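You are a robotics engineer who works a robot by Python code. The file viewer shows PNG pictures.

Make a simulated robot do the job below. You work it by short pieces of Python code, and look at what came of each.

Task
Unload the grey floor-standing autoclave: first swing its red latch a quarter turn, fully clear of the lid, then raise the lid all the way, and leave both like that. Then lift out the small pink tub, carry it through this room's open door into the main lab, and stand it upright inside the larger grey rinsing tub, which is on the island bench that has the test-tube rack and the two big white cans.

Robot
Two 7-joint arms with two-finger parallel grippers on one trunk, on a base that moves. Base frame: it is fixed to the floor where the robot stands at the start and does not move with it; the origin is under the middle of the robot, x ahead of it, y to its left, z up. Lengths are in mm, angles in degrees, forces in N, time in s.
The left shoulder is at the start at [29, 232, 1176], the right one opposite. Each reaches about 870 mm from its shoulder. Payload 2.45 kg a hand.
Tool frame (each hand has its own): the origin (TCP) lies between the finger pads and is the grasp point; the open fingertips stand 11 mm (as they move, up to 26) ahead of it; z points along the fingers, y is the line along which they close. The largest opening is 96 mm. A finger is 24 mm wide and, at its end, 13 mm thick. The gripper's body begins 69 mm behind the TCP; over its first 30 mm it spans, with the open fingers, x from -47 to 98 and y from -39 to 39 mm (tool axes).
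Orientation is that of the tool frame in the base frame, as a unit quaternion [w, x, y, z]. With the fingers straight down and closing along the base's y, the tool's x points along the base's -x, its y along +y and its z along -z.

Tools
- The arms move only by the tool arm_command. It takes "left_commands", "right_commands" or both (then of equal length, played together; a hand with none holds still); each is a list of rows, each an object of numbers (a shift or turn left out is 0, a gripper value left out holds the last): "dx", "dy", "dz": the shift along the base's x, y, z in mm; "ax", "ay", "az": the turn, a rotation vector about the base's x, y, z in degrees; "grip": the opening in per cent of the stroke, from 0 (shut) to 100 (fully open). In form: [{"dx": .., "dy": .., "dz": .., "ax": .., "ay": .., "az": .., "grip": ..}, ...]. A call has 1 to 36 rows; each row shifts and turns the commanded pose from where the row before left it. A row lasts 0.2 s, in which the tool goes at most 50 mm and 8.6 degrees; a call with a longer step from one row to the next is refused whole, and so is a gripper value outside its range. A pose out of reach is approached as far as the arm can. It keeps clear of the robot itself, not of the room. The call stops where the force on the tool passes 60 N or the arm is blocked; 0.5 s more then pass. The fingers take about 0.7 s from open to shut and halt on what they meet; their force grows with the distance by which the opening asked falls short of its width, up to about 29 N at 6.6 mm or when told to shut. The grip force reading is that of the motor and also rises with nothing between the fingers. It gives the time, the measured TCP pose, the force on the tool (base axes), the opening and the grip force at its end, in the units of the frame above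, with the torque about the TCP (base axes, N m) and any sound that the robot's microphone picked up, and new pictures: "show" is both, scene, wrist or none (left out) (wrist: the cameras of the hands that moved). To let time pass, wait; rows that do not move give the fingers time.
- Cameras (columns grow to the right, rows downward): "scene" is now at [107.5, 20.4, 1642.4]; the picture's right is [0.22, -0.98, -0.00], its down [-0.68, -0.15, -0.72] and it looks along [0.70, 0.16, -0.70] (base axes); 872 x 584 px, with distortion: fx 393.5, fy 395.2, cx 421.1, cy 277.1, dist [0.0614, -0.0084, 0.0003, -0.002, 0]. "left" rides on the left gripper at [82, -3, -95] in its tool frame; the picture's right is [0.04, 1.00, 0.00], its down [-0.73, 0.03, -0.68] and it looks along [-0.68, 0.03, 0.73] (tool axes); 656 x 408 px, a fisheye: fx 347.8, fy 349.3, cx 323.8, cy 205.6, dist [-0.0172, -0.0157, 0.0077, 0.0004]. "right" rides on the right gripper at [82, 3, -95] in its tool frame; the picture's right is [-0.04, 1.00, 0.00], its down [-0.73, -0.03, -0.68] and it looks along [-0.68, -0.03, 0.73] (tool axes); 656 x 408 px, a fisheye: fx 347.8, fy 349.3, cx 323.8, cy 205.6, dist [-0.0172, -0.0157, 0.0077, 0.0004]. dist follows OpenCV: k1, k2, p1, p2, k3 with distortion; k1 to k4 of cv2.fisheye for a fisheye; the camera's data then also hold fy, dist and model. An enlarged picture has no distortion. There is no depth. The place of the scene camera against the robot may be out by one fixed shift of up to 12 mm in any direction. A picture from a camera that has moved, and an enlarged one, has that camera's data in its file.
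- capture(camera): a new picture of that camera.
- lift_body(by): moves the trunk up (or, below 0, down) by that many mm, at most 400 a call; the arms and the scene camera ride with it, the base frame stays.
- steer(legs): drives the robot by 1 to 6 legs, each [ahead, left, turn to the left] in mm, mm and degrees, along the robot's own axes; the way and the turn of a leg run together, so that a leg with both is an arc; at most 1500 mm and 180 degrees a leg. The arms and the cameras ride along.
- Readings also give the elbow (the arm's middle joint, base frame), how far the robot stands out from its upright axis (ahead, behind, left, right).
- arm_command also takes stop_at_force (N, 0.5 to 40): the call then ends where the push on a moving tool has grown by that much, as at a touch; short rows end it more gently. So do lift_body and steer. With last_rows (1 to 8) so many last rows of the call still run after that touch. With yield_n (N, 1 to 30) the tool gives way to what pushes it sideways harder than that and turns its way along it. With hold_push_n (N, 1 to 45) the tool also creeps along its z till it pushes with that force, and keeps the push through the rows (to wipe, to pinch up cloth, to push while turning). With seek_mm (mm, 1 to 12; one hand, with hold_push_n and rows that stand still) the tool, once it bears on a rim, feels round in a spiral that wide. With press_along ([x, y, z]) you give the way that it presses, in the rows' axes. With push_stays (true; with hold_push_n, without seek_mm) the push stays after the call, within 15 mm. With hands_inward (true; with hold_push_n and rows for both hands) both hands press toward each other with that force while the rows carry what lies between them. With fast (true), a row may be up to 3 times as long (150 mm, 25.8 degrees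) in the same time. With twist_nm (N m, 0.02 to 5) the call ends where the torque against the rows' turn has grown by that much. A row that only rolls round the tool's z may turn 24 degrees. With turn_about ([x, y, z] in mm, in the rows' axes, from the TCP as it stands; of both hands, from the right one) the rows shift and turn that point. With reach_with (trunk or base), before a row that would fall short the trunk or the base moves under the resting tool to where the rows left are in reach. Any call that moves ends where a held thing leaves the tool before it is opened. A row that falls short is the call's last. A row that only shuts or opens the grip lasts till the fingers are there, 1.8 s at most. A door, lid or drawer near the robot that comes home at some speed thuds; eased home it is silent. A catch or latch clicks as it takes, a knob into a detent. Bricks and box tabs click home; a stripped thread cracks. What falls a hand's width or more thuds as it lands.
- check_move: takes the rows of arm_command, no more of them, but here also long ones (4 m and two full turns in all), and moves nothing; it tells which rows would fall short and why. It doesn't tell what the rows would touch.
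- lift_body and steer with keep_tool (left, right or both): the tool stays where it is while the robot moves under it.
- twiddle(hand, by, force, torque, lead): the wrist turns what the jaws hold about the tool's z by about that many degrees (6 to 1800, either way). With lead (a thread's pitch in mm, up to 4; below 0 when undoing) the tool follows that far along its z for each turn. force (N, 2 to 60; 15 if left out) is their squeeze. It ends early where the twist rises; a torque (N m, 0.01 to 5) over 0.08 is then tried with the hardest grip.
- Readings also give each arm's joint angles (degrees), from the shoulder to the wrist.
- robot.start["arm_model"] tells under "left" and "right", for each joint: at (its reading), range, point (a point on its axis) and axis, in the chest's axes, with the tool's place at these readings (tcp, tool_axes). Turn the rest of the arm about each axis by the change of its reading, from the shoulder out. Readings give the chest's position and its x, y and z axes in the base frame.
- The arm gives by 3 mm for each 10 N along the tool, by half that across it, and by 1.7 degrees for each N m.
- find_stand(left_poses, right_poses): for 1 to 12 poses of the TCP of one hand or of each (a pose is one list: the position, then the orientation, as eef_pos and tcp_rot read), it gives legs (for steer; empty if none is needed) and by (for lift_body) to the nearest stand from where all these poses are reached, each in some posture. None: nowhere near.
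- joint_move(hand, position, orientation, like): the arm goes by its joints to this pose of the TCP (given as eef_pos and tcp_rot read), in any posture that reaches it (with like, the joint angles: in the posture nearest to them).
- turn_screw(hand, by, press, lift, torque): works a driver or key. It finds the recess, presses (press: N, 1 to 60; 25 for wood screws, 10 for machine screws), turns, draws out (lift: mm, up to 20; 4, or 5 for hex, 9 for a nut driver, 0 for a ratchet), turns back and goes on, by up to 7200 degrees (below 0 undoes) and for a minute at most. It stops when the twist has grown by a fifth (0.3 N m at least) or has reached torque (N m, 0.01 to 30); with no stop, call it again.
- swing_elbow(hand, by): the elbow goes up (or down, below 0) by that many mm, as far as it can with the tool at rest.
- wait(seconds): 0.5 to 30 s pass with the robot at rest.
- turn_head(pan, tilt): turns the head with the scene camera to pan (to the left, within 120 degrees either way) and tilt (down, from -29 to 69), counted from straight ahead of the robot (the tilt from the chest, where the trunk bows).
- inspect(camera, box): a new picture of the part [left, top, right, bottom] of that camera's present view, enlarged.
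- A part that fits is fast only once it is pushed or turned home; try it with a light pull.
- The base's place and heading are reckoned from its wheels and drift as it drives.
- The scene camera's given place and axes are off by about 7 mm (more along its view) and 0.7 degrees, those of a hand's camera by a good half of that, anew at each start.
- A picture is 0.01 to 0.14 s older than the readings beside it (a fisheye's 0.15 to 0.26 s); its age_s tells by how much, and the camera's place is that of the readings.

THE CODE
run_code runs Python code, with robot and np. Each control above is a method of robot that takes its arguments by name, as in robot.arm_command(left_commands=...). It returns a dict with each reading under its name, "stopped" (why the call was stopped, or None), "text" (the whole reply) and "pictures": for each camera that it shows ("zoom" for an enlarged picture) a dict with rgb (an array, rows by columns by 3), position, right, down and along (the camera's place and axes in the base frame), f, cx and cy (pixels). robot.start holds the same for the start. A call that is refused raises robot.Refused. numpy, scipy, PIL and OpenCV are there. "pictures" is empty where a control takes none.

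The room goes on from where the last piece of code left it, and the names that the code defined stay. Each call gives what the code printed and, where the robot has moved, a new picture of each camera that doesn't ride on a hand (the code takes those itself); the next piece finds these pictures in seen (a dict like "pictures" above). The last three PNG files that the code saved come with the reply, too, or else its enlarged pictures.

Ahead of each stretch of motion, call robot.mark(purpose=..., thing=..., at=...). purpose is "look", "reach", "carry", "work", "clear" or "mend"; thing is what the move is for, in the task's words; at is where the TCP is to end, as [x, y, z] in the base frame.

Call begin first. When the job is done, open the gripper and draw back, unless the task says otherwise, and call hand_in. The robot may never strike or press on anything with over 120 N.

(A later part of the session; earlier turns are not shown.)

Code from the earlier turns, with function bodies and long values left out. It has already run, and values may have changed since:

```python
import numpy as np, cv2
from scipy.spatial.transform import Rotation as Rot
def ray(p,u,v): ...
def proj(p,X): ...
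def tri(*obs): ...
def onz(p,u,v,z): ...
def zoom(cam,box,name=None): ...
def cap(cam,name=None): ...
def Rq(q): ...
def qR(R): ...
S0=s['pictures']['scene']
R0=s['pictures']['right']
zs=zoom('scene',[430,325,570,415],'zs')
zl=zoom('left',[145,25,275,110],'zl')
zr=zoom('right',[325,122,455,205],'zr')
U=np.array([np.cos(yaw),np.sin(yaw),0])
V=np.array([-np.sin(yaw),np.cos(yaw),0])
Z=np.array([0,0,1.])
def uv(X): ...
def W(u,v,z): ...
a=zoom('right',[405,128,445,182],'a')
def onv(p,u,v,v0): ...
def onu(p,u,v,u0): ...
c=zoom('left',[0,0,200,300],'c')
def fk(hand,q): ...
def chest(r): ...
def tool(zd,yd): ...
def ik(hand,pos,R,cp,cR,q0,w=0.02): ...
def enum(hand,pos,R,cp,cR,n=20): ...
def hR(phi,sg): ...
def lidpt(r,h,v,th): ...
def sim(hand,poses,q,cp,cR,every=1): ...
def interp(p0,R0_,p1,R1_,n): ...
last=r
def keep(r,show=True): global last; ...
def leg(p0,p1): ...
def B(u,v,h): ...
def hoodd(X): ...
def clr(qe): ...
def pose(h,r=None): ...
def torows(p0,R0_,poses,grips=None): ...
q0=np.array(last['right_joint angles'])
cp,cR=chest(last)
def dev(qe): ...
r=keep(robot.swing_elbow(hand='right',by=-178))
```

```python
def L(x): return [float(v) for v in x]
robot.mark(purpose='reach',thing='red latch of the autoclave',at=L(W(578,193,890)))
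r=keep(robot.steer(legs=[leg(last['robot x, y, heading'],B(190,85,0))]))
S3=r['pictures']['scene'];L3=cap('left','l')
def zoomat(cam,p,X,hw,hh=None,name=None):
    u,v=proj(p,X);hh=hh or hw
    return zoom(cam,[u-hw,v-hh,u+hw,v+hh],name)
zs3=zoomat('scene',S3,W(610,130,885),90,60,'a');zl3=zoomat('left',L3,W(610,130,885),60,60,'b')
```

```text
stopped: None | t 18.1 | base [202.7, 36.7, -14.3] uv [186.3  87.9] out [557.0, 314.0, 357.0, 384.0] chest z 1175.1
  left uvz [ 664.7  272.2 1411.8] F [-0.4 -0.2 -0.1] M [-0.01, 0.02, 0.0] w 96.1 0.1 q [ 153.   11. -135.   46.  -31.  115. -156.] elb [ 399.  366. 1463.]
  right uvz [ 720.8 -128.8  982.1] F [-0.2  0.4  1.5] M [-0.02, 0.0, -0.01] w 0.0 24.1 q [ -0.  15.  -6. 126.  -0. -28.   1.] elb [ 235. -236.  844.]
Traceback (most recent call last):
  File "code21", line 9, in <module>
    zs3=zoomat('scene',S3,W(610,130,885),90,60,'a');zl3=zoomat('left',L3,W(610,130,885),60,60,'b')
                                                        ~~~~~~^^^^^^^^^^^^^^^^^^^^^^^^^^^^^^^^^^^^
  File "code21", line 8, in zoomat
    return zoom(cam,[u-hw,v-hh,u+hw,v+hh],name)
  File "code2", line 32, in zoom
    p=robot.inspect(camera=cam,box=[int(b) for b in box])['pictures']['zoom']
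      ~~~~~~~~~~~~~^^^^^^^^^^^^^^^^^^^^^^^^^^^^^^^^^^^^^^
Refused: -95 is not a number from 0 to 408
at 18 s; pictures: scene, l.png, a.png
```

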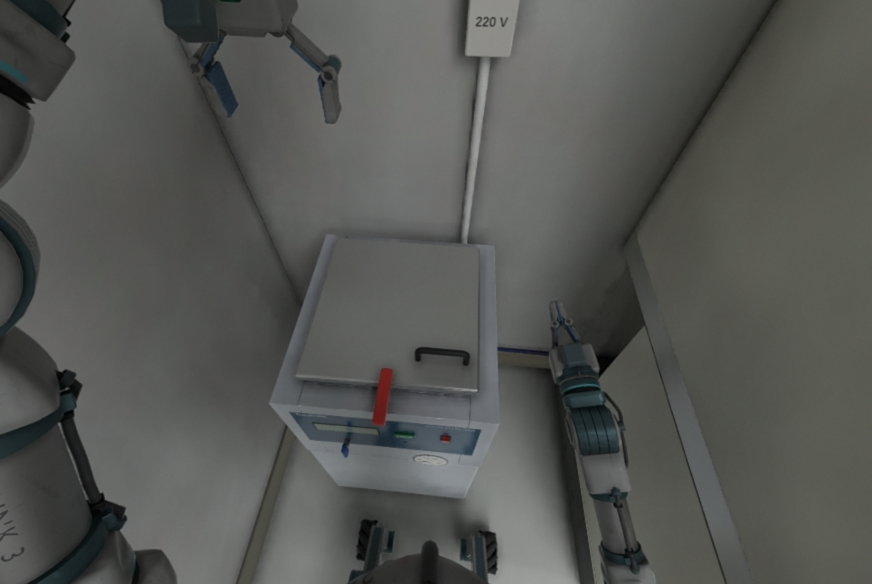

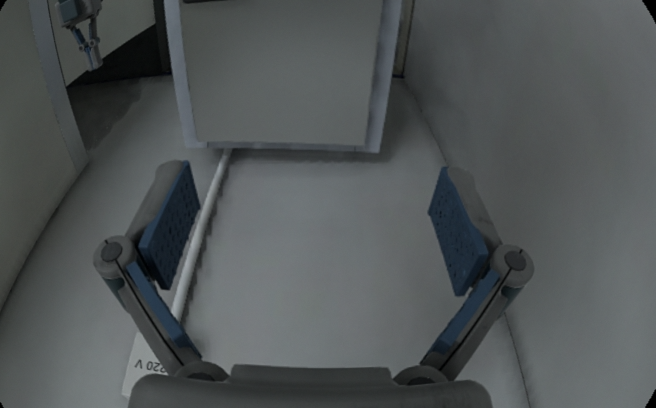

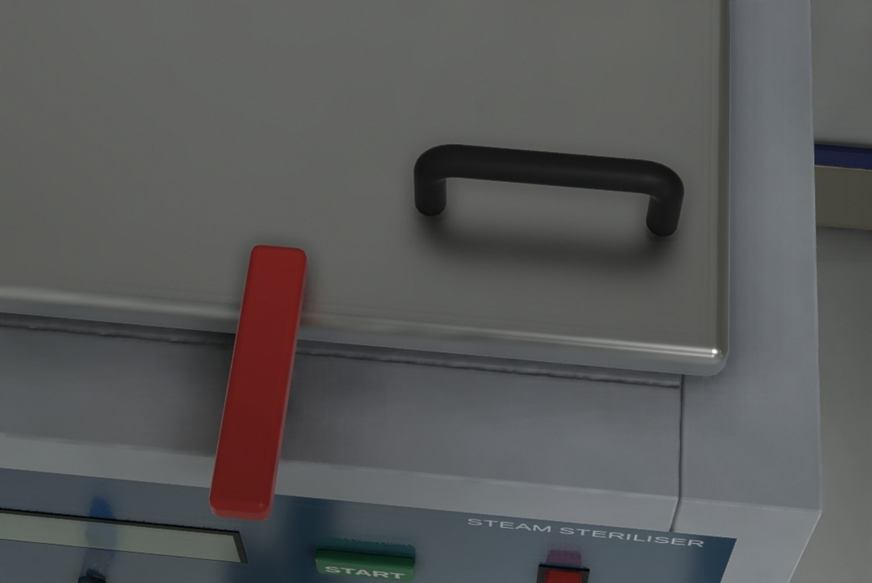

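```python
def zoomat(cam,p,X,hw,hh=None,name=None):
    u,v=proj(p,X);hh=hh or hw;H,Wd=p['rgb'].shape[:2]
    return zoom(cam,[max(u-hw,0),max(v-hh,0),min(u+hw,Wd),min(v+hh,H)],name)
for px in[(252,246),(306,250),(210,500),(270,505)]: print(uv(onz(zs3,*px,888)))
for px in[(237,163),(288,181),(116,389),(171,411)]: print('old',uv(onz(zs,*px,888)))
p0,Rl0=pose('left');tgt=W(578,193,975)
P=interp(p0,Rl0,tgt,tool(-Z,V),11)
rows=torows(p0,Rl0,P,list(np.linspace(96,55,11)))
ck=robot.check_move(left_commands=rows+[dict(dz=-80),dict(az=45),dict(az=45)])['text'];print(ck)
if 'every row' in ck:
    robot.mark(purpose='reach',thing='red latch',at=L(W(578,193,893)))
    r=keep(robot.arm_command(left_commands=rows))
    L4=cap('left','l')
```

```text
[623.7 209.1 888. ]
[624.1 186.4 888. ]
[518.7 208.5 888. ]
[519.1 185.3 888. ]
old [627.1 202.8 888. ]
old [628.4 183.1 888. ]
old [521.3 203.1 888. ]
old [522.3 183.  888. ]
every row is in reach
stopped: None | t 21.1 | base [202.8, 36.8, -14.3] uv [186.4  88. ] out [558.0, 314.0, 444.0, 384.0] chest z 1175.9
  left uvz [574.8 195.6 975.3] F [-0.3 -0.1 -0.5] M [0.02, 0.01, 0.02] w 53.1 0.0 q [ 127.   27. -128.  121.  -71.   59. -102.] elb [ 486.  459. 1339.]
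  right uvz [ 721.3 -128.6  981.6] F [ 0.7  0.1 -0.1] M [-0.01, 0.01, 0.01] w 0.0 23.7 q [ -0.  15.  -6. 126.  -0. -28.   1.] elb [ 234. -232.  843.]
 extra {"left joints allow a turn about the tool's z of": [70.0, -290.0]}
at 21 s; pictures: scene, l.png
```

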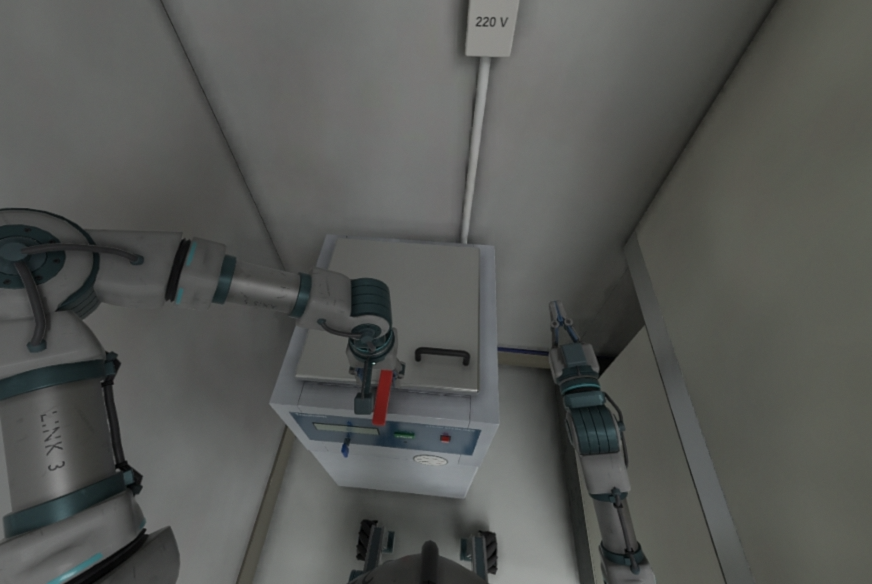

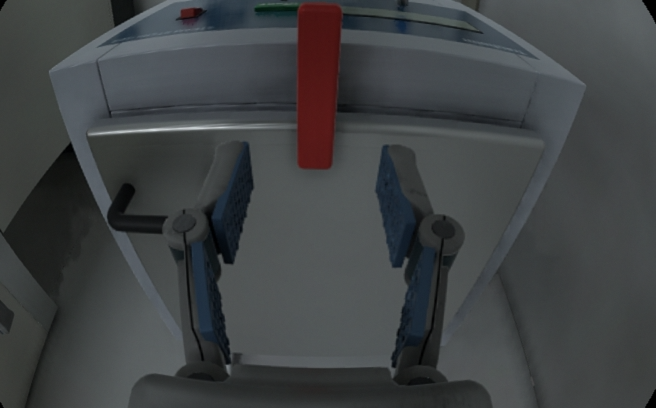

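```python
for z_ in(884,888,892):
    print(z_,[uv(onz(L4,*px,z_))[:2] for px in[(298,168),(332,169),(298.5,5),(341.5,6)]])
print([uv(onz(L4,*px,872))[:2] for px in[(87,135),(545,141),(290,124)]], uv(onz(L4,127,189,875)))
print([uv(onz(S3,*px,872))[:2] for px in[(296,375),(479,390),(336,239),(479,246)]])
print([uv(onz(L3,*px,872))[:2] for px in[(195,142),(368,145)]])
print(uv(tri((L4,298,168),(zs3,306,250))[0]),uv(tri((L4,332,169),(zs3,252,246))[0]))
print('post',[uv(onz(a,*px,852))[:2] for px in [(262,283),(272,265),(290,259),(303,261)]],'latch same pic',[uv(onz(a,*px,888))[:2] for px in [(212,488),(275,499),(356,200),(428,212)]])
zl4=zoom('left',[230,0,410,180],'a')
rr=cap('right','b')
```

```text
884 [array([630.6, 182.8]), array([630.6, 205.5]), array([523.9, 182.6]), array([523.7, 204.8])]
888 [array([627.6, 183. ]), array([627.6, 205.2]), array([523.2, 182.8]), array([523. , 204.6])]
892 [array([624.6, 183.3]), array([624.7, 204.9]), array([522.5, 183. ]), array([522.3, 204.3])]
[array([607.7,  16. ]), array([601.2, 369.6]), array([604., 177.])] [659.5  39.6 875. ]
[array([600.8, 380.5]), array([604. ,  10.5]), array([978.2, 387.1]), array([990. ,  12.9])]
[array([987.9,   0.7]), array([983.3, 385.4])]
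[617.3 184.3 902.3] [615.5 205.3 905.1]
post [array([578.8, 187.4]), array([572.2, 187.8]), array([569. , 192.2]), array([568.9, 196.3])] latch same pic [array([630.8, 185.5]), array([630.6, 206.1]), array([527.4, 185.4]), array([526.6, 206.6])]
at 21 s; pictures: a.png, b.png
```

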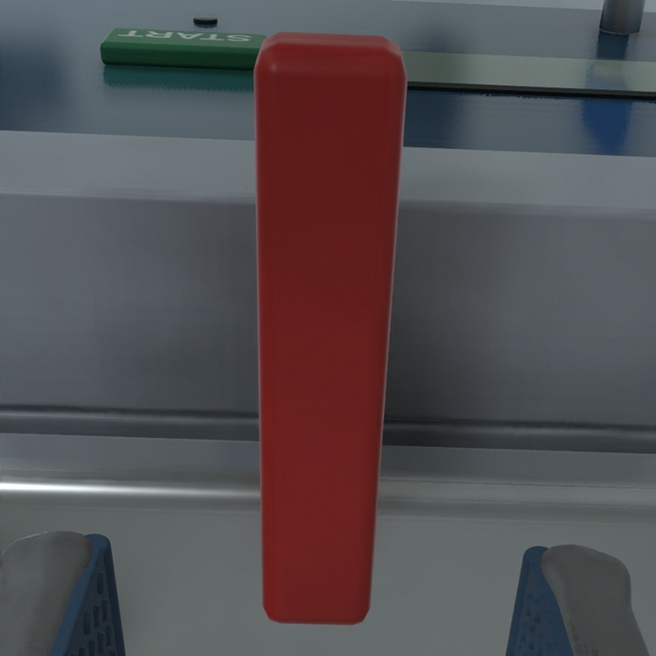

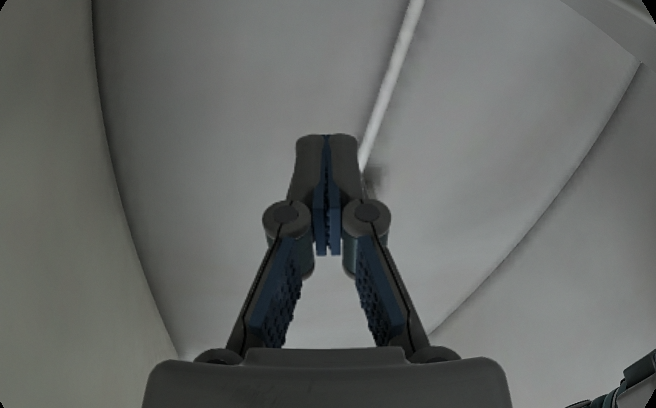

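```python
def go(h,wps,grip=None,step=45,astep=8,check=True,show=True,nmin=1,**kw):
    p0,R0_=pose(h);P=[];p,R=p0,R0_
    for wp in wps:
        p1,R1=wp[0],(wp[1] if wp[1] is not None else R)
        n=max(nmin,int(np.ceil(np.linalg.norm(p1-p)/step)),int(np.ceil(np.degrees((R1*R.inv()).magnitude())/astep)))
        if len(wp)>2:n=max(n,wp[2])
        P+=interp(p,R,p1,R1,n);p,R=p1,R1
    g=None if grip is None else [grip]*len(P)
    rows=torows(p0,R0_,P,g)
    if check:
        ck=robot.check_move(**{h+'_commands':rows})['text']
        if 'every row' not in ck: print('NOT MOVED',ck);return None
    return keep(robot.arm_command(**{h+'_commands':rows},**kw),show)
r=go('left',[(W(575.3,194,925),tool(-Z,V),2)],grip=42)
L5=cap('left','l');zl5=zoom('left',[230,40,410,220],'a')
```

```text
stopped: None | t 22.0 | base [202.7, 36.8, -14.3] uv [186.3  88. ] out [557.0, 313.0, 440.0, 384.0] chest z 1174.7
  left uvz [574.8 193.1 926.6] F [-0.1  0.5 -0.7] M [-0.01, -0.02, 0.03] w 39.8 0.0 q [ 120.   27. -128.  121.  -80.   57.  -98.] elb [ 505.  454. 1300.]
  right uvz [ 721.2 -128.6  982. ] F [ 1.1 -0.   0.1] M [0.02, -0.01, -0.01] w 0.0 23.5 q [ -0.  15.  -6. 126.  -0. -28.   1.] elb [ 233. -232.  841.]
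 extra {"left joints allow a turn about the tool's z of": [70.0, -280.0]}
at 22 s; pictures: scene, l.png, a.png
```

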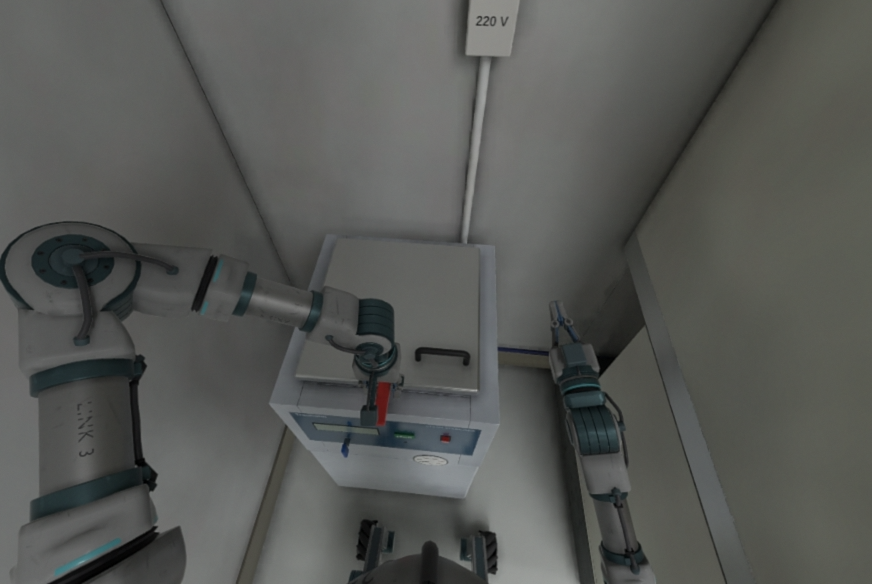

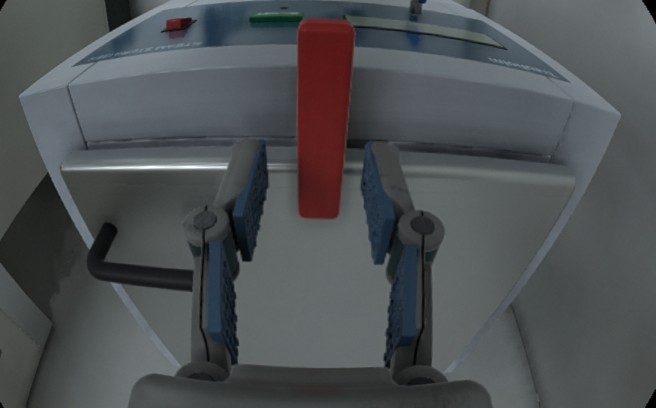

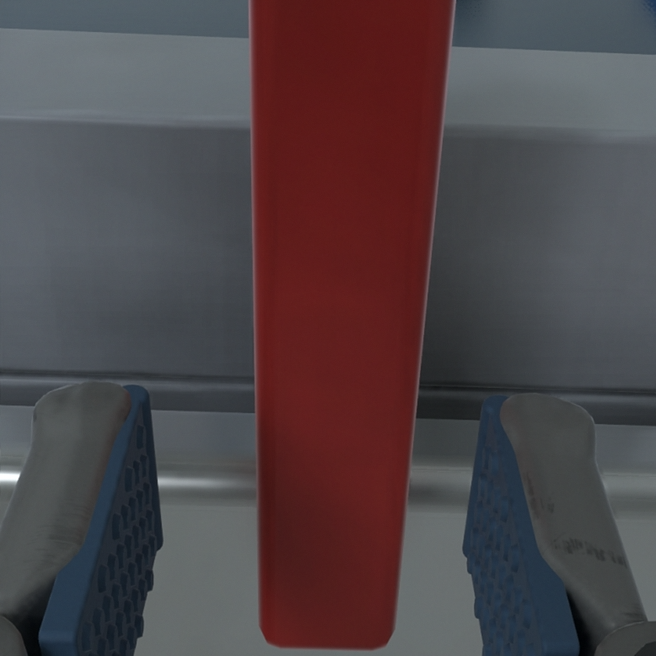

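```python
for k,o in {'far mid':[(zl4,316,624),(zl5,326,648)],'near edge':[(L4,320,4),(L5,327,19)],'handle foot':[(L4,127,189),(L5,108,229)],'handle corner':[(L4,116,220),(L5,97,266)],'body FR':[(L4,50,72),(L5,19,96)],'body FL':[(L4,586,86),(L5,620,116)],'lid FR':[(L4,90,133),(L5,65,167)],'tipR':[(L5,265,140),(L5,265,140.01)]}.items():
    X,e=tri(*o);print(k,uv(X),e)
for z_ in(882,886,890):
    print(z_,[uv(onz(L5,*px,z_))[:2] for px in[(299,218),(339,219),(297.5,23),(355,25)]])
print([onu(zl5,*px,574.8-12) for px in[(140,387),(488,396)]])
```

```text
far mid [638.6 193.4 874.6] [0.9 0.9]
near edge [530.5 193.2 840.1] [0.5 0.5]
handle foot [665.6  33.2 867.5] [0.6 0.6]
handle corner [673.2  32.9 897.3] [0.3 0.3]
body FR [557.9 -31.2 843.7] [0.7 0.7]
body FL [562.7 437.  824.8] [1. 1.]
lid FR [615.3   5.3 855.7] [0.2 0.2]
tipR [ 493.   190.1 1021.7] [0. 0.]
882 [array([631.2, 181.3]), array([631. , 203.9]), array([524. , 180.6]), array([523.9, 203.4])]
886 [array([627.2, 181.5]), array([627. , 203.5]), array([523.1, 180.9]), array([523., 203.])]
890 [array([623.2, 181.8]), array([623.1, 203.1]), array([522.2, 181.1]), array([522.1, 202.6])]
[array([562.8, 169.5, 909.9]), array([562.8, 209.4, 909.2])]
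at 22 s; pictures: none, as the robot has not moved
```

```python
L5b=cap('left')
zA=zoom('left',[10,60,190,290],'a');zB=zoom('left',[480,70,640,230],'b')
S5=cap('scene');zC=zoom('scene',[265,320,505,450],'c')
```

```text
at 22 s; pictures: a.png, b.png, c.png
```

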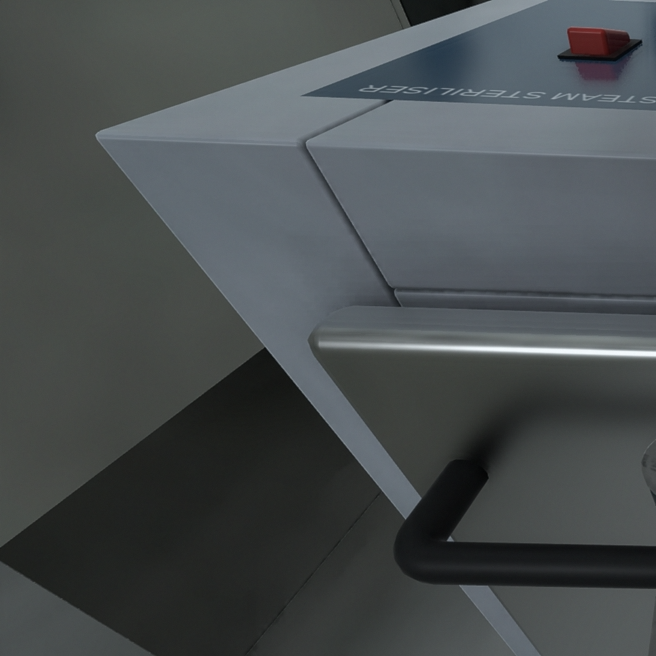

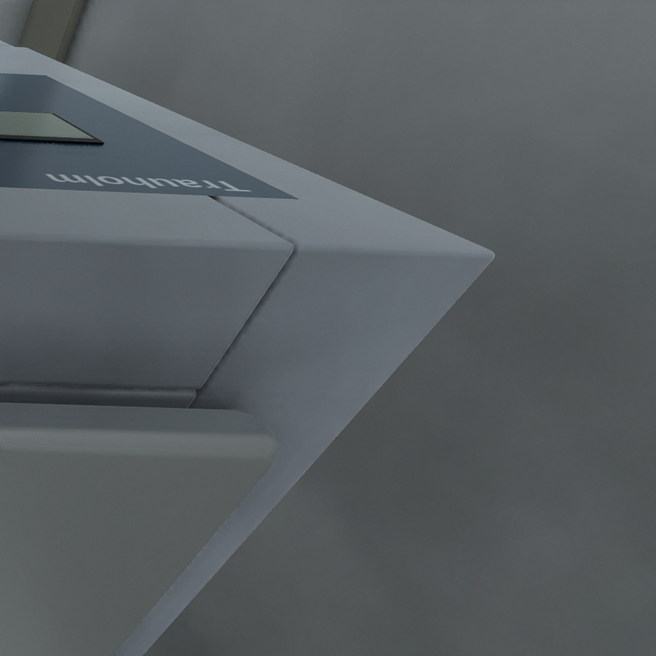

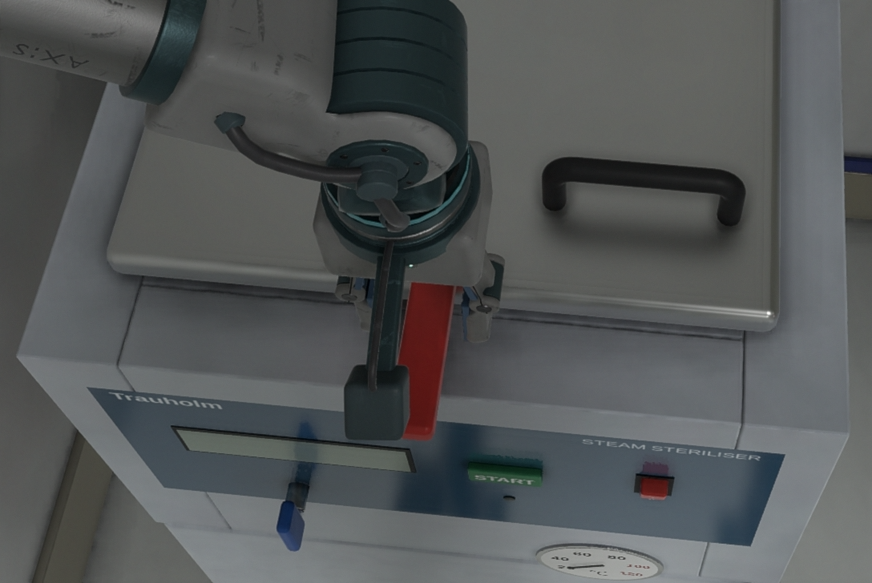

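```python
for z_ in(840,845,850,855):
    A_=[onz(zA,95,135,z_),onz(zB,495,255,z_),onz(zA,305,143,z_),onz(zB,295,248,z_),onz(zA,392,289,z_),onz(zB,199,390,z_)]
    C_=[onz(zC,848,434,z_),onz(zC,18,358,z_),onz(zC,742,422,z_),onz(zC,118,365,z_),onz(zC,744,340,z_),onz(zC,140,286,z_)]
    print(z_,[round(np.linalg.norm(X[i]-X[i+1]),1) for X in(A_,C_) for i in(0,2,4)],[uv((X[i]+X[i+1])/2)[:2] for X in(A_,C_) for i in(0,4)])
print(uv(tri((zs,683,473),(zl,156,270),(zr,88,241))[0]),uv(tri((zs,677,486),(zl,156,259),(zr,91,232))[0]),uv(tri((zl,156,259),(zr,91,232))[0]))
print('floor check',uv(tri((S0,506,539),(R0,325,28),(c,468,347))[0]),uv(tri((S0,392,472),(R0,424,54),(c,562,382))[0]))
print('fingertips in head cam',uv(onz(zC,479,340,905)))
```

```text
840 [np.float64(454.5), np.float64(340.1), np.float64(339.8), np.float64(458.6), np.float64(345.1), np.float64(345.8)] [array([557.9, 191.2]), array([604.3, 191.8]), array([551.7, 197.8]), array([598.9, 198.2])]
845 [np.float64(442.0), np.float64(330.7), np.float64(330.5), np.float64(455.7), np.float64(342.9), np.float64(343.6)] [array([556.1, 191.2]), array([601.2, 191.7]), array([550.1, 197.1]), array([596.9, 197.6])]
850 [np.float64(429.5), np.float64(321.4), np.float64(321.1), np.float64(452.8), np.float64(340.8), np.float64(341.4)] [array([554.3, 191.1]), array([598.2, 191.7]), array([548.4, 196.5]), array([594.9, 196.9])]
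855 [np.float64(417.0), np.float64(312.0), np.float64(311.8), np.float64(449.9), np.float64(338.6), np.float64(339.2)] [array([552.5, 191.1]), array([595.1, 191.6]), array([546.8, 195.8]), array([593. , 196.3])]
[605.3  23.3 852. ] [600.3  23.5 851.5] [600.4  24.6 854. ]
floor check [551.4 -28.8  78.4] [560.7 417.6  42.4]
fingertips in head cam [561.  166.7 905. ]
at 22 s; pictures: none, as the robot has not moved
```

```python
robot.mark(purpose='reach',thing='red latch',at=L(W(578,196.5,885)))
p0,Rl0=pose('left')
rows=torows(p0,Rl0,interp(p0,Rl0,W(578,196.5,885),tool(-Z,V),3))+[dict(grip=0)]
r=keep(robot.arm_command(left_commands=rows))
L6=cap('left','l')
```

```text
stopped: None | t 23.4 | base [202.8, 36.8, -14.3] uv [186.4  88. ] out [557.0, 314.0, 443.0, 383.0] chest z 1176.3
  left uvz [579.3 195.6 884.8] F [-0.   2.   2.6] M [-0.02, -0.01, -0.12] w 23.7 29.2 q [ 112.   27. -128.  119.  -88.   57.  -96.] elb [ 520.  458. 1267.]
  right uvz [ 721.1 -128.2  981.9] F [-0.1 -0.   0.5] M [0.02, 0.04, 0.02] w 0.0 23.4 q [ -0.  15.  -6. 126.  -0. -28.   1.] elb [ 234. -232.  843.]
 extra {"left joints allow a turn about the tool's z of": [70.0, -270.0]}
at 23 s; pictures: scene, l.png
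```

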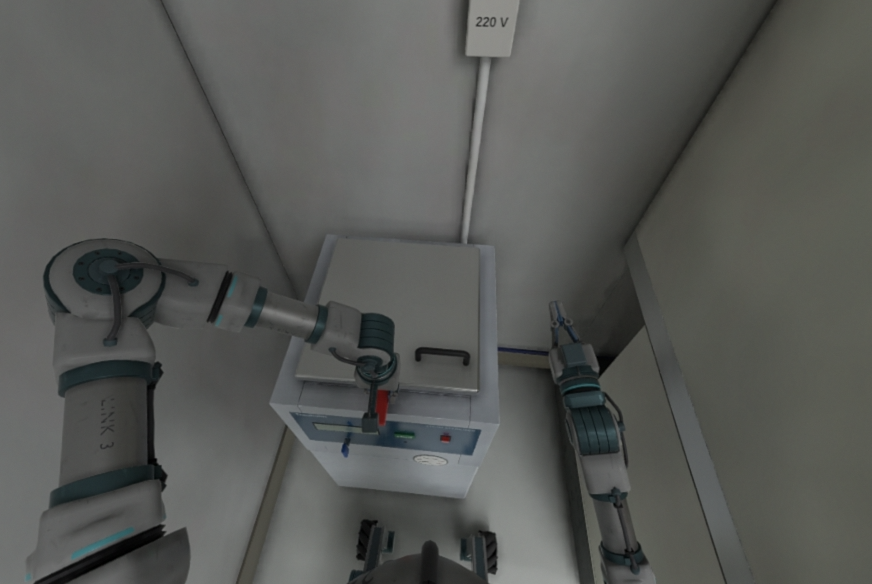

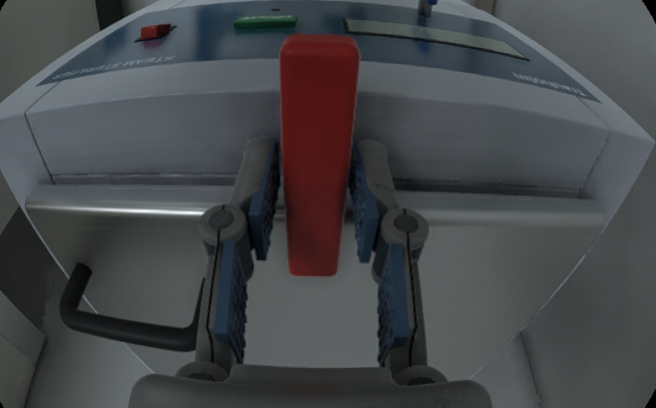

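```python
for k,o in {'far mid':[(zl4,316,624),(zl5,326,648),(L6,313,276)],'handle foot':[(L4,127,189),(L5,108,229),(L6,83,269)],'handle corner':[(L4,116,220),(L5,97,266),(L6,69,315)],'lid FR':[(L4,90,133),(L5,65,167),(L6,28,205)],'seam':[(zA,392,289),(L6,52,175)],'seamL':[(zB,199,390),(L6,583,191)]}.items():
    X,e=tri(*o);print(k,uv(X),e)
z6=zoom('left',[40,240,220,370],'a')
robot.mark(purpose='work',thing='red latch',at=L(last['left_eef_pos']))
r=keep(robot.arm_command(left_commands=[dict(az=3),dict(az=3),dict(az=4)]+[dict(az=6)]*12+[dict(az=4),dict(az=4)],twist_nm=0.9))
print(pose('left')[1].as_matrix().T@np.c_[U,V,Z]*100)
L7=cap('left','l')
```

```text
far mid [633.  193.6 881.3] [0.8 1.4 0.6]
handle foot [666.4  33.  867. ] [0.2 0.9 0.7]
handle corner [665.   40.2 904.4] [0.7 1.2 0.6]
lid FR [610.1  13.  863.7] [0.7 0.9 0.5]
seam [605.1  22.2 840.2] [0.3 0.3]
seamL [589.8 341.8 861.4] [0.8 0.8]
stopped: stopped in row 3 (left hand): the torque grew by the amount asked; the commanded pose is now the measured one | t 24.3 | base [202.8, 36.8, -14.3] uv [186.4  88. ] out [557.0, 313.0, 443.0, 383.0] chest z 1176.3
  left uvz [579.6 195.5 884.7] F [0.6 1.4 0.9] M [0.13, 0.01, -0.39] w 23.8 28.7 q [ 112.   27. -128.  119.  -88.   57.  -95.] elb [ 520.  455. 1269.]
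  right uvz [ 722.1 -127.5  983.3] F [0.1 0.  0.7] M [0.0, -0.01, -0.01] w 0.0 23.2 q [ -0.  15.  -6. 126.  -0. -28.   1.] elb [ 234. -232.  843.]
 extra {"left joints allow a turn about the tool's z of": [70.0, -270.0], 'stopped in row 3 (left hand)': 'the torque grew by the amount asked; the commanded pose is now the measured one'}
[[-100.    -0.3   -0.2]
 [  -0.3  100.     0.2]
 [   0.2    0.2 -100. ]]
at 24 s; pictures: scene, a.png, l.png
```

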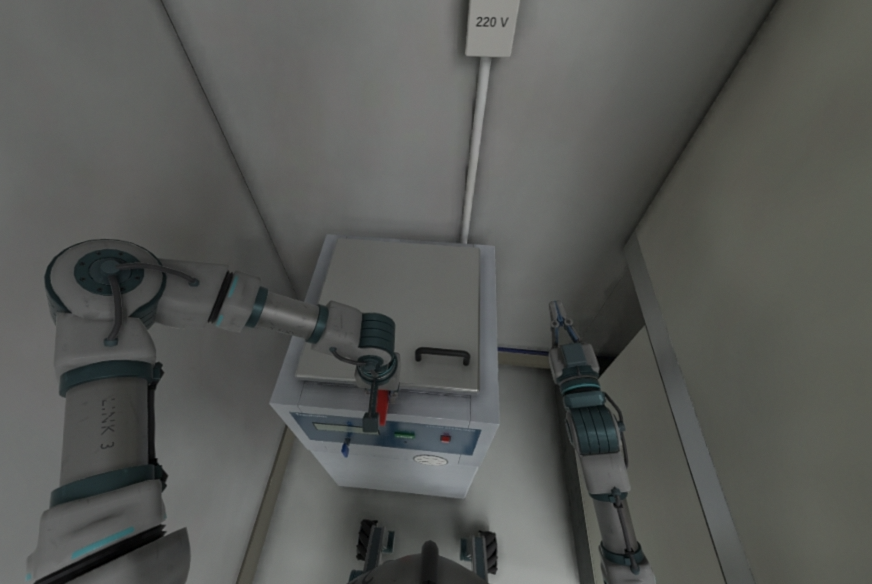

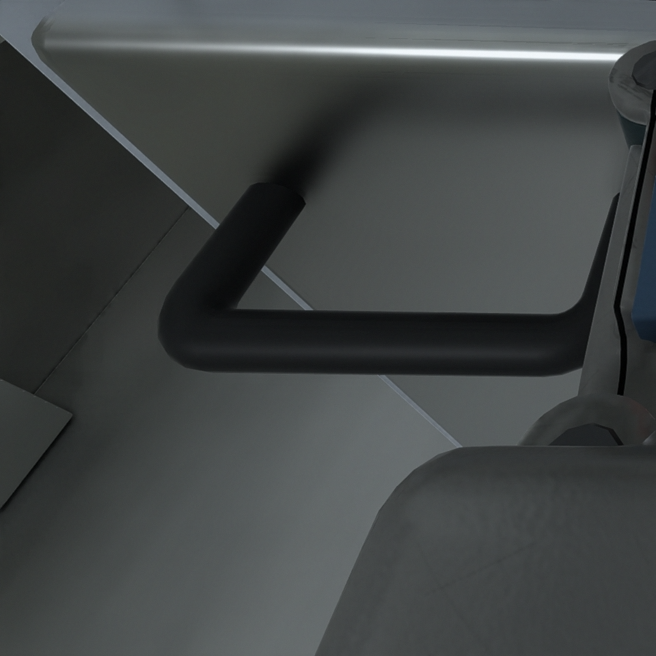

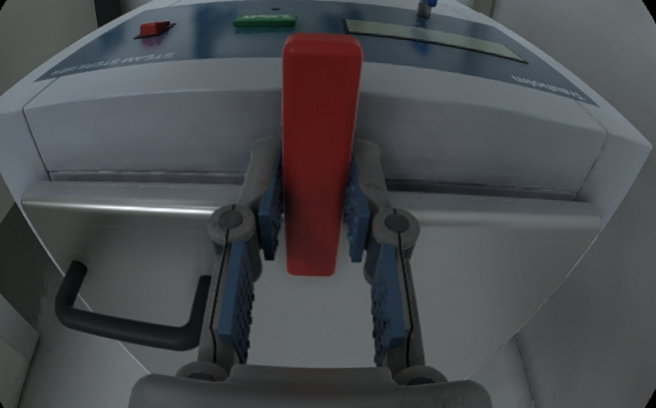

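```python
print(robot.check_move(left_commands=[dict(az=-5)]*19)['text'])
cp,cR=chest(last);p0,Rl0=pose('left')
for a_ in(75,80,85,90):
    print(a_,ik('left',p0,Rot.from_euler('z',-a_,degrees=True)*Rl0,cp,cR,[112,27,-128,119,-88,57,-170])[:2])
for du,dv,dz in[(0,0,0),(0,-40,0),(0,40,0),(0,80,0),(-60,0,0),(40,0,0),(0,0,60),(0,0,120),(0,0,-60),(0,0,-120),(30,50,0)]:
    q,e,P,mg=ik('left',p0,Rot.from_euler('z',-90,degrees=True)*Rl0,cp+W(du,dv,dz),cR,[112,27,-128,119,-88,57,-170]);print(du,dv,dz,q,round(e,1),uv(P[3]))
```

```text
left hand would fall short: row 17, 18, 19 (row 17: joint 7 at its end (1 is at the shoulder); short by 1.0 mm and 5.0 degrees; another posture of the arm reaches the last pose; with reach_with the robot looks for a place from which the rows are in reach)
75 (array([ 111.5,   26.7, -127.7,  117.5,  -87.2,   57. , -171.2]), np.float64(0.0004109684646880536))
80 (array([ 111.2,   26.5, -127.4,  119.2,  -90. ,   57.3, -172. ]), np.float64(10.404299514949432))
85 (array([ 117.1,   21.4, -134.8,  121.2,  -90. ,   49.3, -172. ]), np.float64(22.221565398616697))
90 (array([ 123.5,   14.1, -143.4,  123.1,  -90. ,   38.4, -172. ]), np.float64(32.201301921360226))
0 0 0 [ 123.5   14.1 -143.4  123.1  -90.    38.4 -172. ] 32.2 [ 515.3  390.5 1329.3]
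0 -40 0 [ 124.8   18.9 -147.   126.1  -94.7   38.1 -172. ] 37.6 [ 505.8  380.1 1331.2]
0 40 0 [ 115.2   16.  -131.3  119.   -90.    50.4 -172. ] 27.4 [ 531.5  437.4 1287.3]
0 80 0 [ 108.4   14.3 -122.4  114.3  -90.    58.5 -172. ] 22.8 [ 544.1  464.7 1253.4]
-60 0 0 [ 123.6   10.4 -147.   116.6  -90.6   34.  -172. ] 60.6 [ 458.6  370.4 1330.5]
40 0 0 [ 122.6   17.3 -140.4  127.3  -90.    42.1 -172. ] 12.7 [ 553.8  408.  1323. ]
0 0 60 [ 116.1   11.1 -147.   117.2  -93.8   34.5 -172. ] 19.3 [ 535.7  374.2 1348.8]
0 0 120 [ 106.2   11.1 -147.   110.3  -99.1   34.9 -172. ] 11.8 [ 550.1  374.4 1352.1]
0 0 -60 [ 116.9   27.4 -122.8  126.4  -90.    62.2 -172. ] 46.1 [ 507.8  459.6 1232.1]
0 0 -120 [  91.5   33.2  -82.5  125.5  -90.    98.3 -172. ] 52.6 [ 516.3  486.9 1055. ]
30 50 0 [ 111.9   17.7 -126.5  120.8  -90.    55.2 -172. ] 10.6 [ 564.8  455.7 1270.6]
at 24 s; pictures: scene
```

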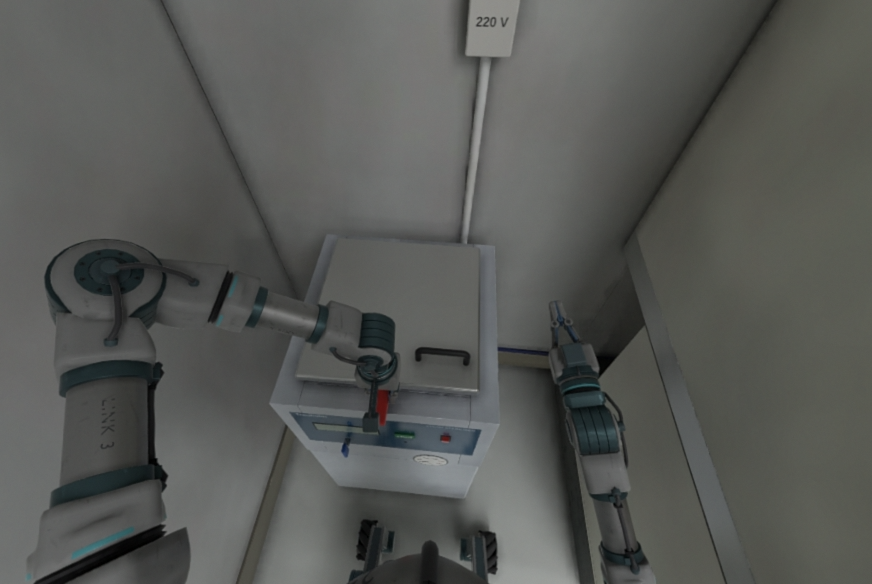

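```python
for tl in(-25,-15,-8,8,15,25):
    R1=Rot.from_euler('z',-93,degrees=True)*Rl0*Rot.from_euler('y',tl,degrees=True)
    q,e,P,mg=ik('left',p0,R1,cp,cR,[112,27,-128,119,-88,57,-170]);print(tl,q,round(e,1),uv(P[3]),uv(P[5]))
    PP=[(p0,Rot.from_euler('z',-93*k/18,degrees=True)*Rl0*Rot.from_euler('y',tl*k/18,degrees=True)) for k in range(1,19)]
    print('   ',robot.check_move(left_commands=torows(p0,Rl0,PP))['text'][:150])
```

```text
-25 [ 120.5   28.9 -147.   126.9 -106.9   17.9 -172. ] 43.6 [ 497.2  475.4 1298.4] [ 541.2  266.2 1062.6]
    left hand would fall short: row 16, 17, 18 (row 16: joint 3, 7 at its end (1 is at the shoulder); short by 1.0 mm and 5.0 degrees; another posture of 
-15 [ 123.3   21.9 -147.   126.3 -100.5   24.4 -172. ] 39.6 [ 505.1  436.9 1320.5] [ 542.1  238.3 1074.5]
    left hand would fall short: row 16, 17, 18 (row 16: joint 7 at its end (1 is at the shoulder); short by 1.0 mm and 5.0 degrees; another posture of the
-8 [ 124.8   16.6 -147.   125.4  -96.    28.6 -172. ] 37.8 [ 509.1  406.8 1333. ] [ 542.2  217.6 1079.1]
    left hand would fall short: row 16, 17, 18 (row 16: joint 7 at its end (1 is at the shoulder); short by 1.0 mm and 5.0 degrees; another posture of the
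8 [ 120.4   12.2 -138.7  121.7  -90.    50.  -172. ] 36.6 [ 524.7  377.4 1315.1] [ 541.3  163.4 1080.1]
    left hand would fall short: row 16, 17, 18 (row 16: joint 7 at its end (1 is at the shoulder); short by 0.0 mm and 5.0 degrees; another posture of the
15 [ 114.4   13.  -131.5  118.8  -90.    64.5 -172. ] 34.9 [ 536.4  379.6 1284.1] [ 542.6  138.1 1077. ]
    left hand would fall short: row 16, 17, 18 (row 16: joint 7 at its end (1 is at the shoulder); short by 0.0 mm and 4.0 degrees; another posture of the
25 [ 107.3   11.4 -124.8  114.2  -90.    81.  -172. ] 31.5 [ 548.4  367.9 1246.5] [ 545.4  105.  1067.2]
    left hand would fall short: row 17, 18 (row 17: joint 7 at its end (1 is at the shoulder); short by 1.0 mm and 5.0 degrees; another posture of the arm
at 24 s; pictures: scene
```

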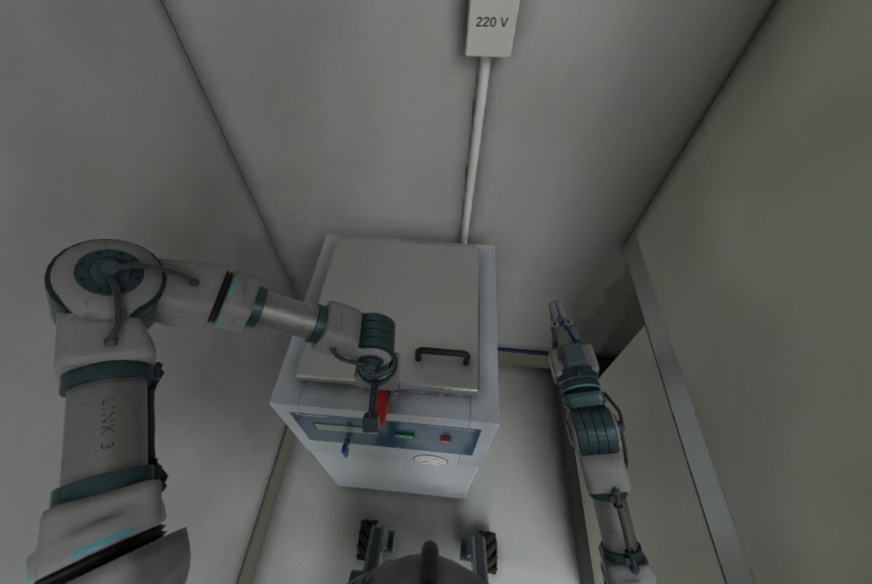

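```python
def yawof(h): 
    x=uv(pose(h)[1].as_matrix()[:,0]);return round(np.degrees(np.arctan2(-x[1],-x[0])),1)
robot.mark(purpose='work',thing='red latch',at=L(last['left_eef_pos']))
r=keep(robot.arm_command(left_commands=[dict(az=-3),dict(az=-4)]+[dict(az=-6)]*10+[dict(az=-3)],twist_nm=1.2))
print(yawof('left'))
L7=cap('left','l')
```

```text
stopped: None | t 27.6 | base [202.8, 36.8, -14.3] uv [186.4  88. ] out [557.0, 314.0, 446.0, 384.0] chest z 1175.1
  left uvz [577.1 194.7 884.5] F [-5.  -3.6 -1.4] M [-0.04, -0.11, 0.18] w 23.5 28.7 q [ 111.   28. -126.  119.  -88.   58. -164.] elb [ 517.  463. 1257.]
  right uvz [ 721.7 -129.1  982.3] F [ 0.3 -0.1 -0.5] M [-0.01, 0.03, -0.03] w 0.0 23.4 q [ -0.  15.  -6. 126.  -0. -28.   1.] elb [ 236. -230.  841.]
 extra {"left joints allow a turn about the tool's z of": [0.0, -340.0]}
-69.0
at 28 s; pictures: scene, l.png
```

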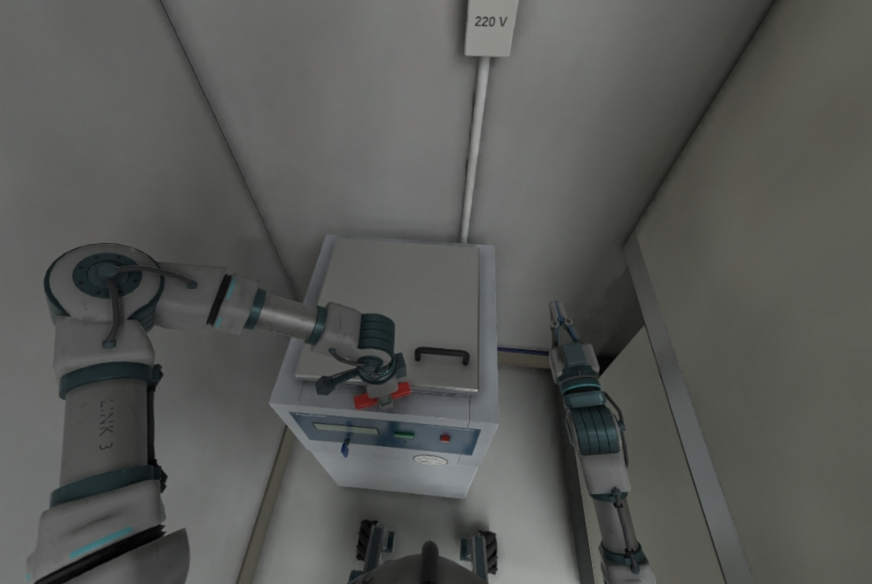

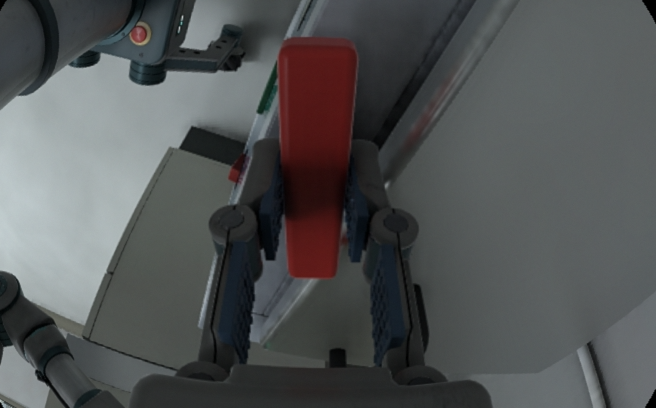

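```python
robot.mark(purpose='reach',thing='red latch',at=L(W(576.5,195.7,886)))
p0,Rl0=pose('left')
R1=Rot.from_euler('z',111,degrees=True)*tool(-Z,V)
zt=Rl0.as_matrix()[:,2]
rows=[dict(grip=33),dict(dz=12),dict(dz=20,grip=37)]
Rm=Rl0
for a_ in [15,23,23,23,23,23,23,17,10]:
    rv=-zt*a_;rows.append(dict(ax=float(rv[0]),ay=float(rv[1]),az=float(rv[2])));Rm=Rot.from_rotvec(rv,degrees=True)*Rm
rows+=torows(p0+32*Z,Rm,interp(p0+32*Z,Rm,W(576,195.7,887),R1,3),[35,35,35])+[dict(grip=0)]
ck=robot.check_move(left_commands=rows)['text'];print(ck)
if 'every row' in ck:
    r=keep(robot.arm_command(left_commands=rows));print(yawof('left'))
    L8=cap('left','l')
```

```text
every row is in reach
stopped: None | t 32.5 | base [202.7, 36.8, -14.3] uv [186.3  88. ] out [557.0, 314.0, 441.0, 384.0] chest z 1174.5
  left uvz [576.  195.3 890.8] F [-5.6  0.1  9.6] M [0.0, -0.11, 0.06] w 24.0 29.0 q [ 114.   27. -128.  119.  -85.   57.   15.] elb [ 516.  460. 1272.]
  right uvz [ 721.3 -127.7  983.2] F [ 0.2  0.3 -0.7] M [-0.01, 0.01, -0.02] w 0.0 23.2 q [ -0.  15.  -6. 126.  -0. -28.   1.] elb [ 236. -233.  842.]
 extra {"left joints allow a turn about the tool's z of": [180.0, -160.0]}
111.2
at 32 s; pictures: scene, l.png
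```

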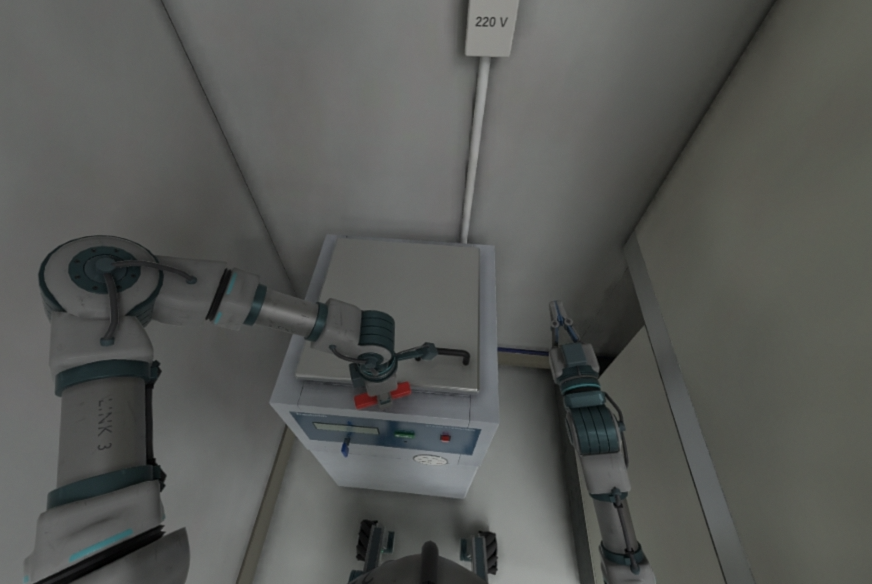

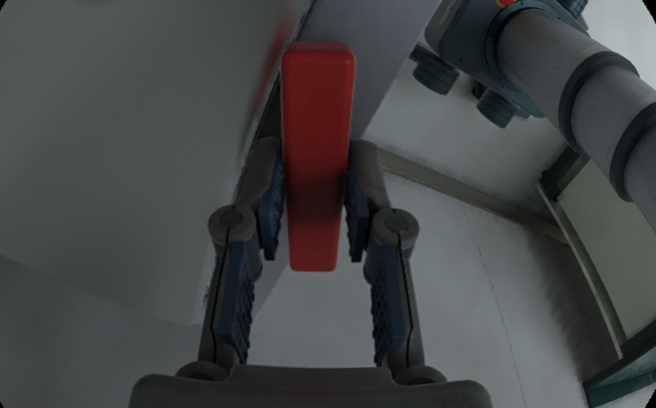

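```python
robot.mark(purpose='work',thing='red latch',at=L(last['left_eef_pos']))
r=keep(robot.arm_command(left_commands=[dict(az=-3,dz=2.5),dict(az=-5),dict(az=-5),dict(az=-4),dict(az=-3),dict(az=-2),dict(az=-1)],twist_nm=0.7))
print(yawof('left'))
L9=cap('left','l');S9=cap('scene');z9=zoom('scene',[320,340,490,430],'a')
```

```text
stopped: stopped in row 7 (left hand): the torque grew by the amount asked; the commanded pose is now the measured one | t 34.6 | base [202.8, 36.8, -14.3] uv [186.4  88. ] out [557.0, 314.0, 444.0, 384.0] chest z 1174.8
  left uvz [575.6 195.1 890.7] F [-0.1 -1.8  2. ] M [0.18, 0.22, 0.04] w 24.0 28.0 q [ 113.   28. -127.  119.  -86.   58.   -6.] elb [ 518.  462. 1267.]
  right uvz [ 721.5 -128.3  982.4] F [-0.1 -0.4  0.4] M [0.02, -0.03, -0.01] w 0.0 24.1 q [ -0.  15.  -6. 126.  -0. -28.   1.] elb [ 236. -233.  842.]
 extra {"left joints allow a turn about the tool's z of": [160.0, -180.0], 'stopped in row 7 (left hand)': 'the torque grew by the amount asked; the commanded pose is now the measured one'}
89.6
at 35 s; pictures: scene, l.png, a.png
```

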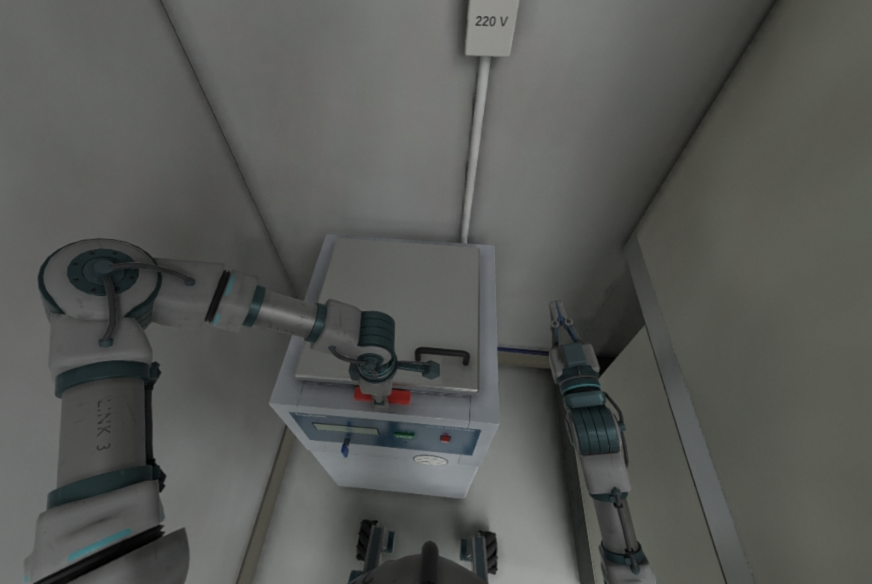

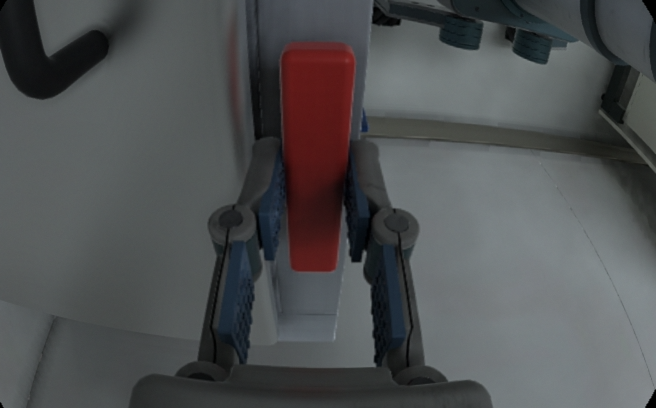

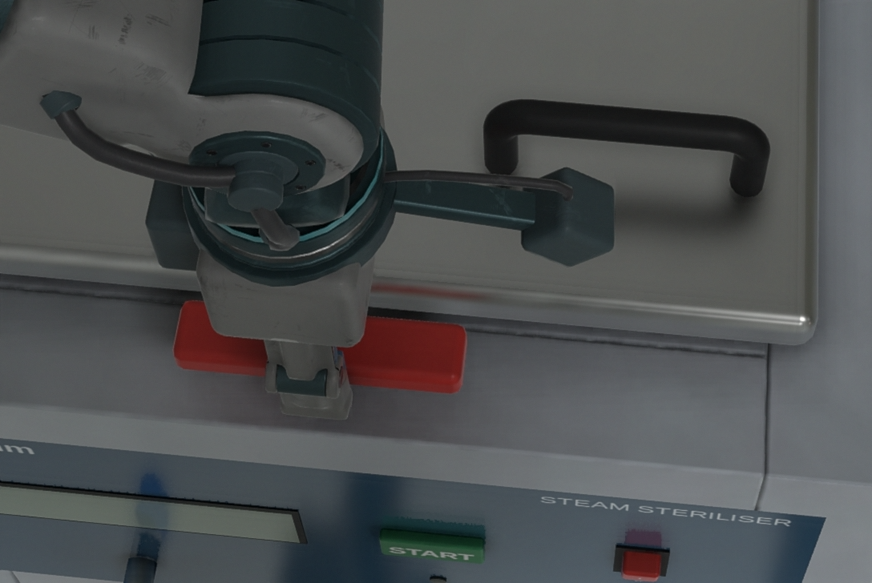

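```python
print('bar',uv(tri((z6,205,338),(z9,745,140))[0]),'left foot',uv(tri((L9,97,44),(z9,501,163))[0]), 'left corner',uv(tri((L9,38,75),(z9,506,119),(L7,194,334))[0]))
print(uv(onz(z9,628,124,902)),uv(onz(z9,320,338,878)))
Hc=W(661,86,902);Rh=hR(65,-1);zh=Rh.as_matrix()[:,2]
robot.mark(purpose='clear',thing='red latch',at=L(W(580,190,935)))
p0,Rl0=pose('left')
P=[(p0,Rl0),(p0+14*Z,Rl0)]
pe=Hc-zh*55
for k,pp in enumerate([W(578,191,932),W(590,170,955),W(607,138,963),W(624,108,960),W(634,91,955),pe]):
    P.append((pp,interp(p0,Rl0,p0,Rh,6)[k][1]))
rows=torows(p0,Rl0,P,[33,33,38,38,38,38,38,38])
ck=robot.check_move(left_commands=rows)['text'];print(ck)
if 'every row' in ck:
    robot.mark(purpose='reach',thing='handle of the lid',at=L(Hc))
    r=keep(robot.arm_command(left_commands=rows))
```

```text
bar [661.6  43.4 907.1] left foot [651.9 136.7 885.1] left corner [592.  131.9 952.7]
[664.8  88.  902. ] [575.8 199.  878. ]
every row is in reach
stopped: None | t 37.6 | base [202.8, 36.8, -14.3] uv [186.4  88. ] out [557.0, 314.0, 337.0, 384.0] chest z 1175.3
  left uvz [638.2  86.  950. ] F [ 0.2 -0.6 -0.2] M [0.04, 0.0, 0.02] w 36.9 0.2 q [ 118.   10. -122.  115. -104.   60.   18.] elb [ 530.  355. 1312.]
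  right uvz [ 721.5 -128.6  982.4] F [0.9 0.1 0.2] M [0.04, 0.0, -0.02] w 0.0 23.2 q [ -0.  15.  -6. 126.  -0. -28.   1.] elb [ 234. -232.  843.]
 extra {"left joints allow a turn about the tool's z of": [190.0, -190.0]}
at 38 s; pictures: scene
```

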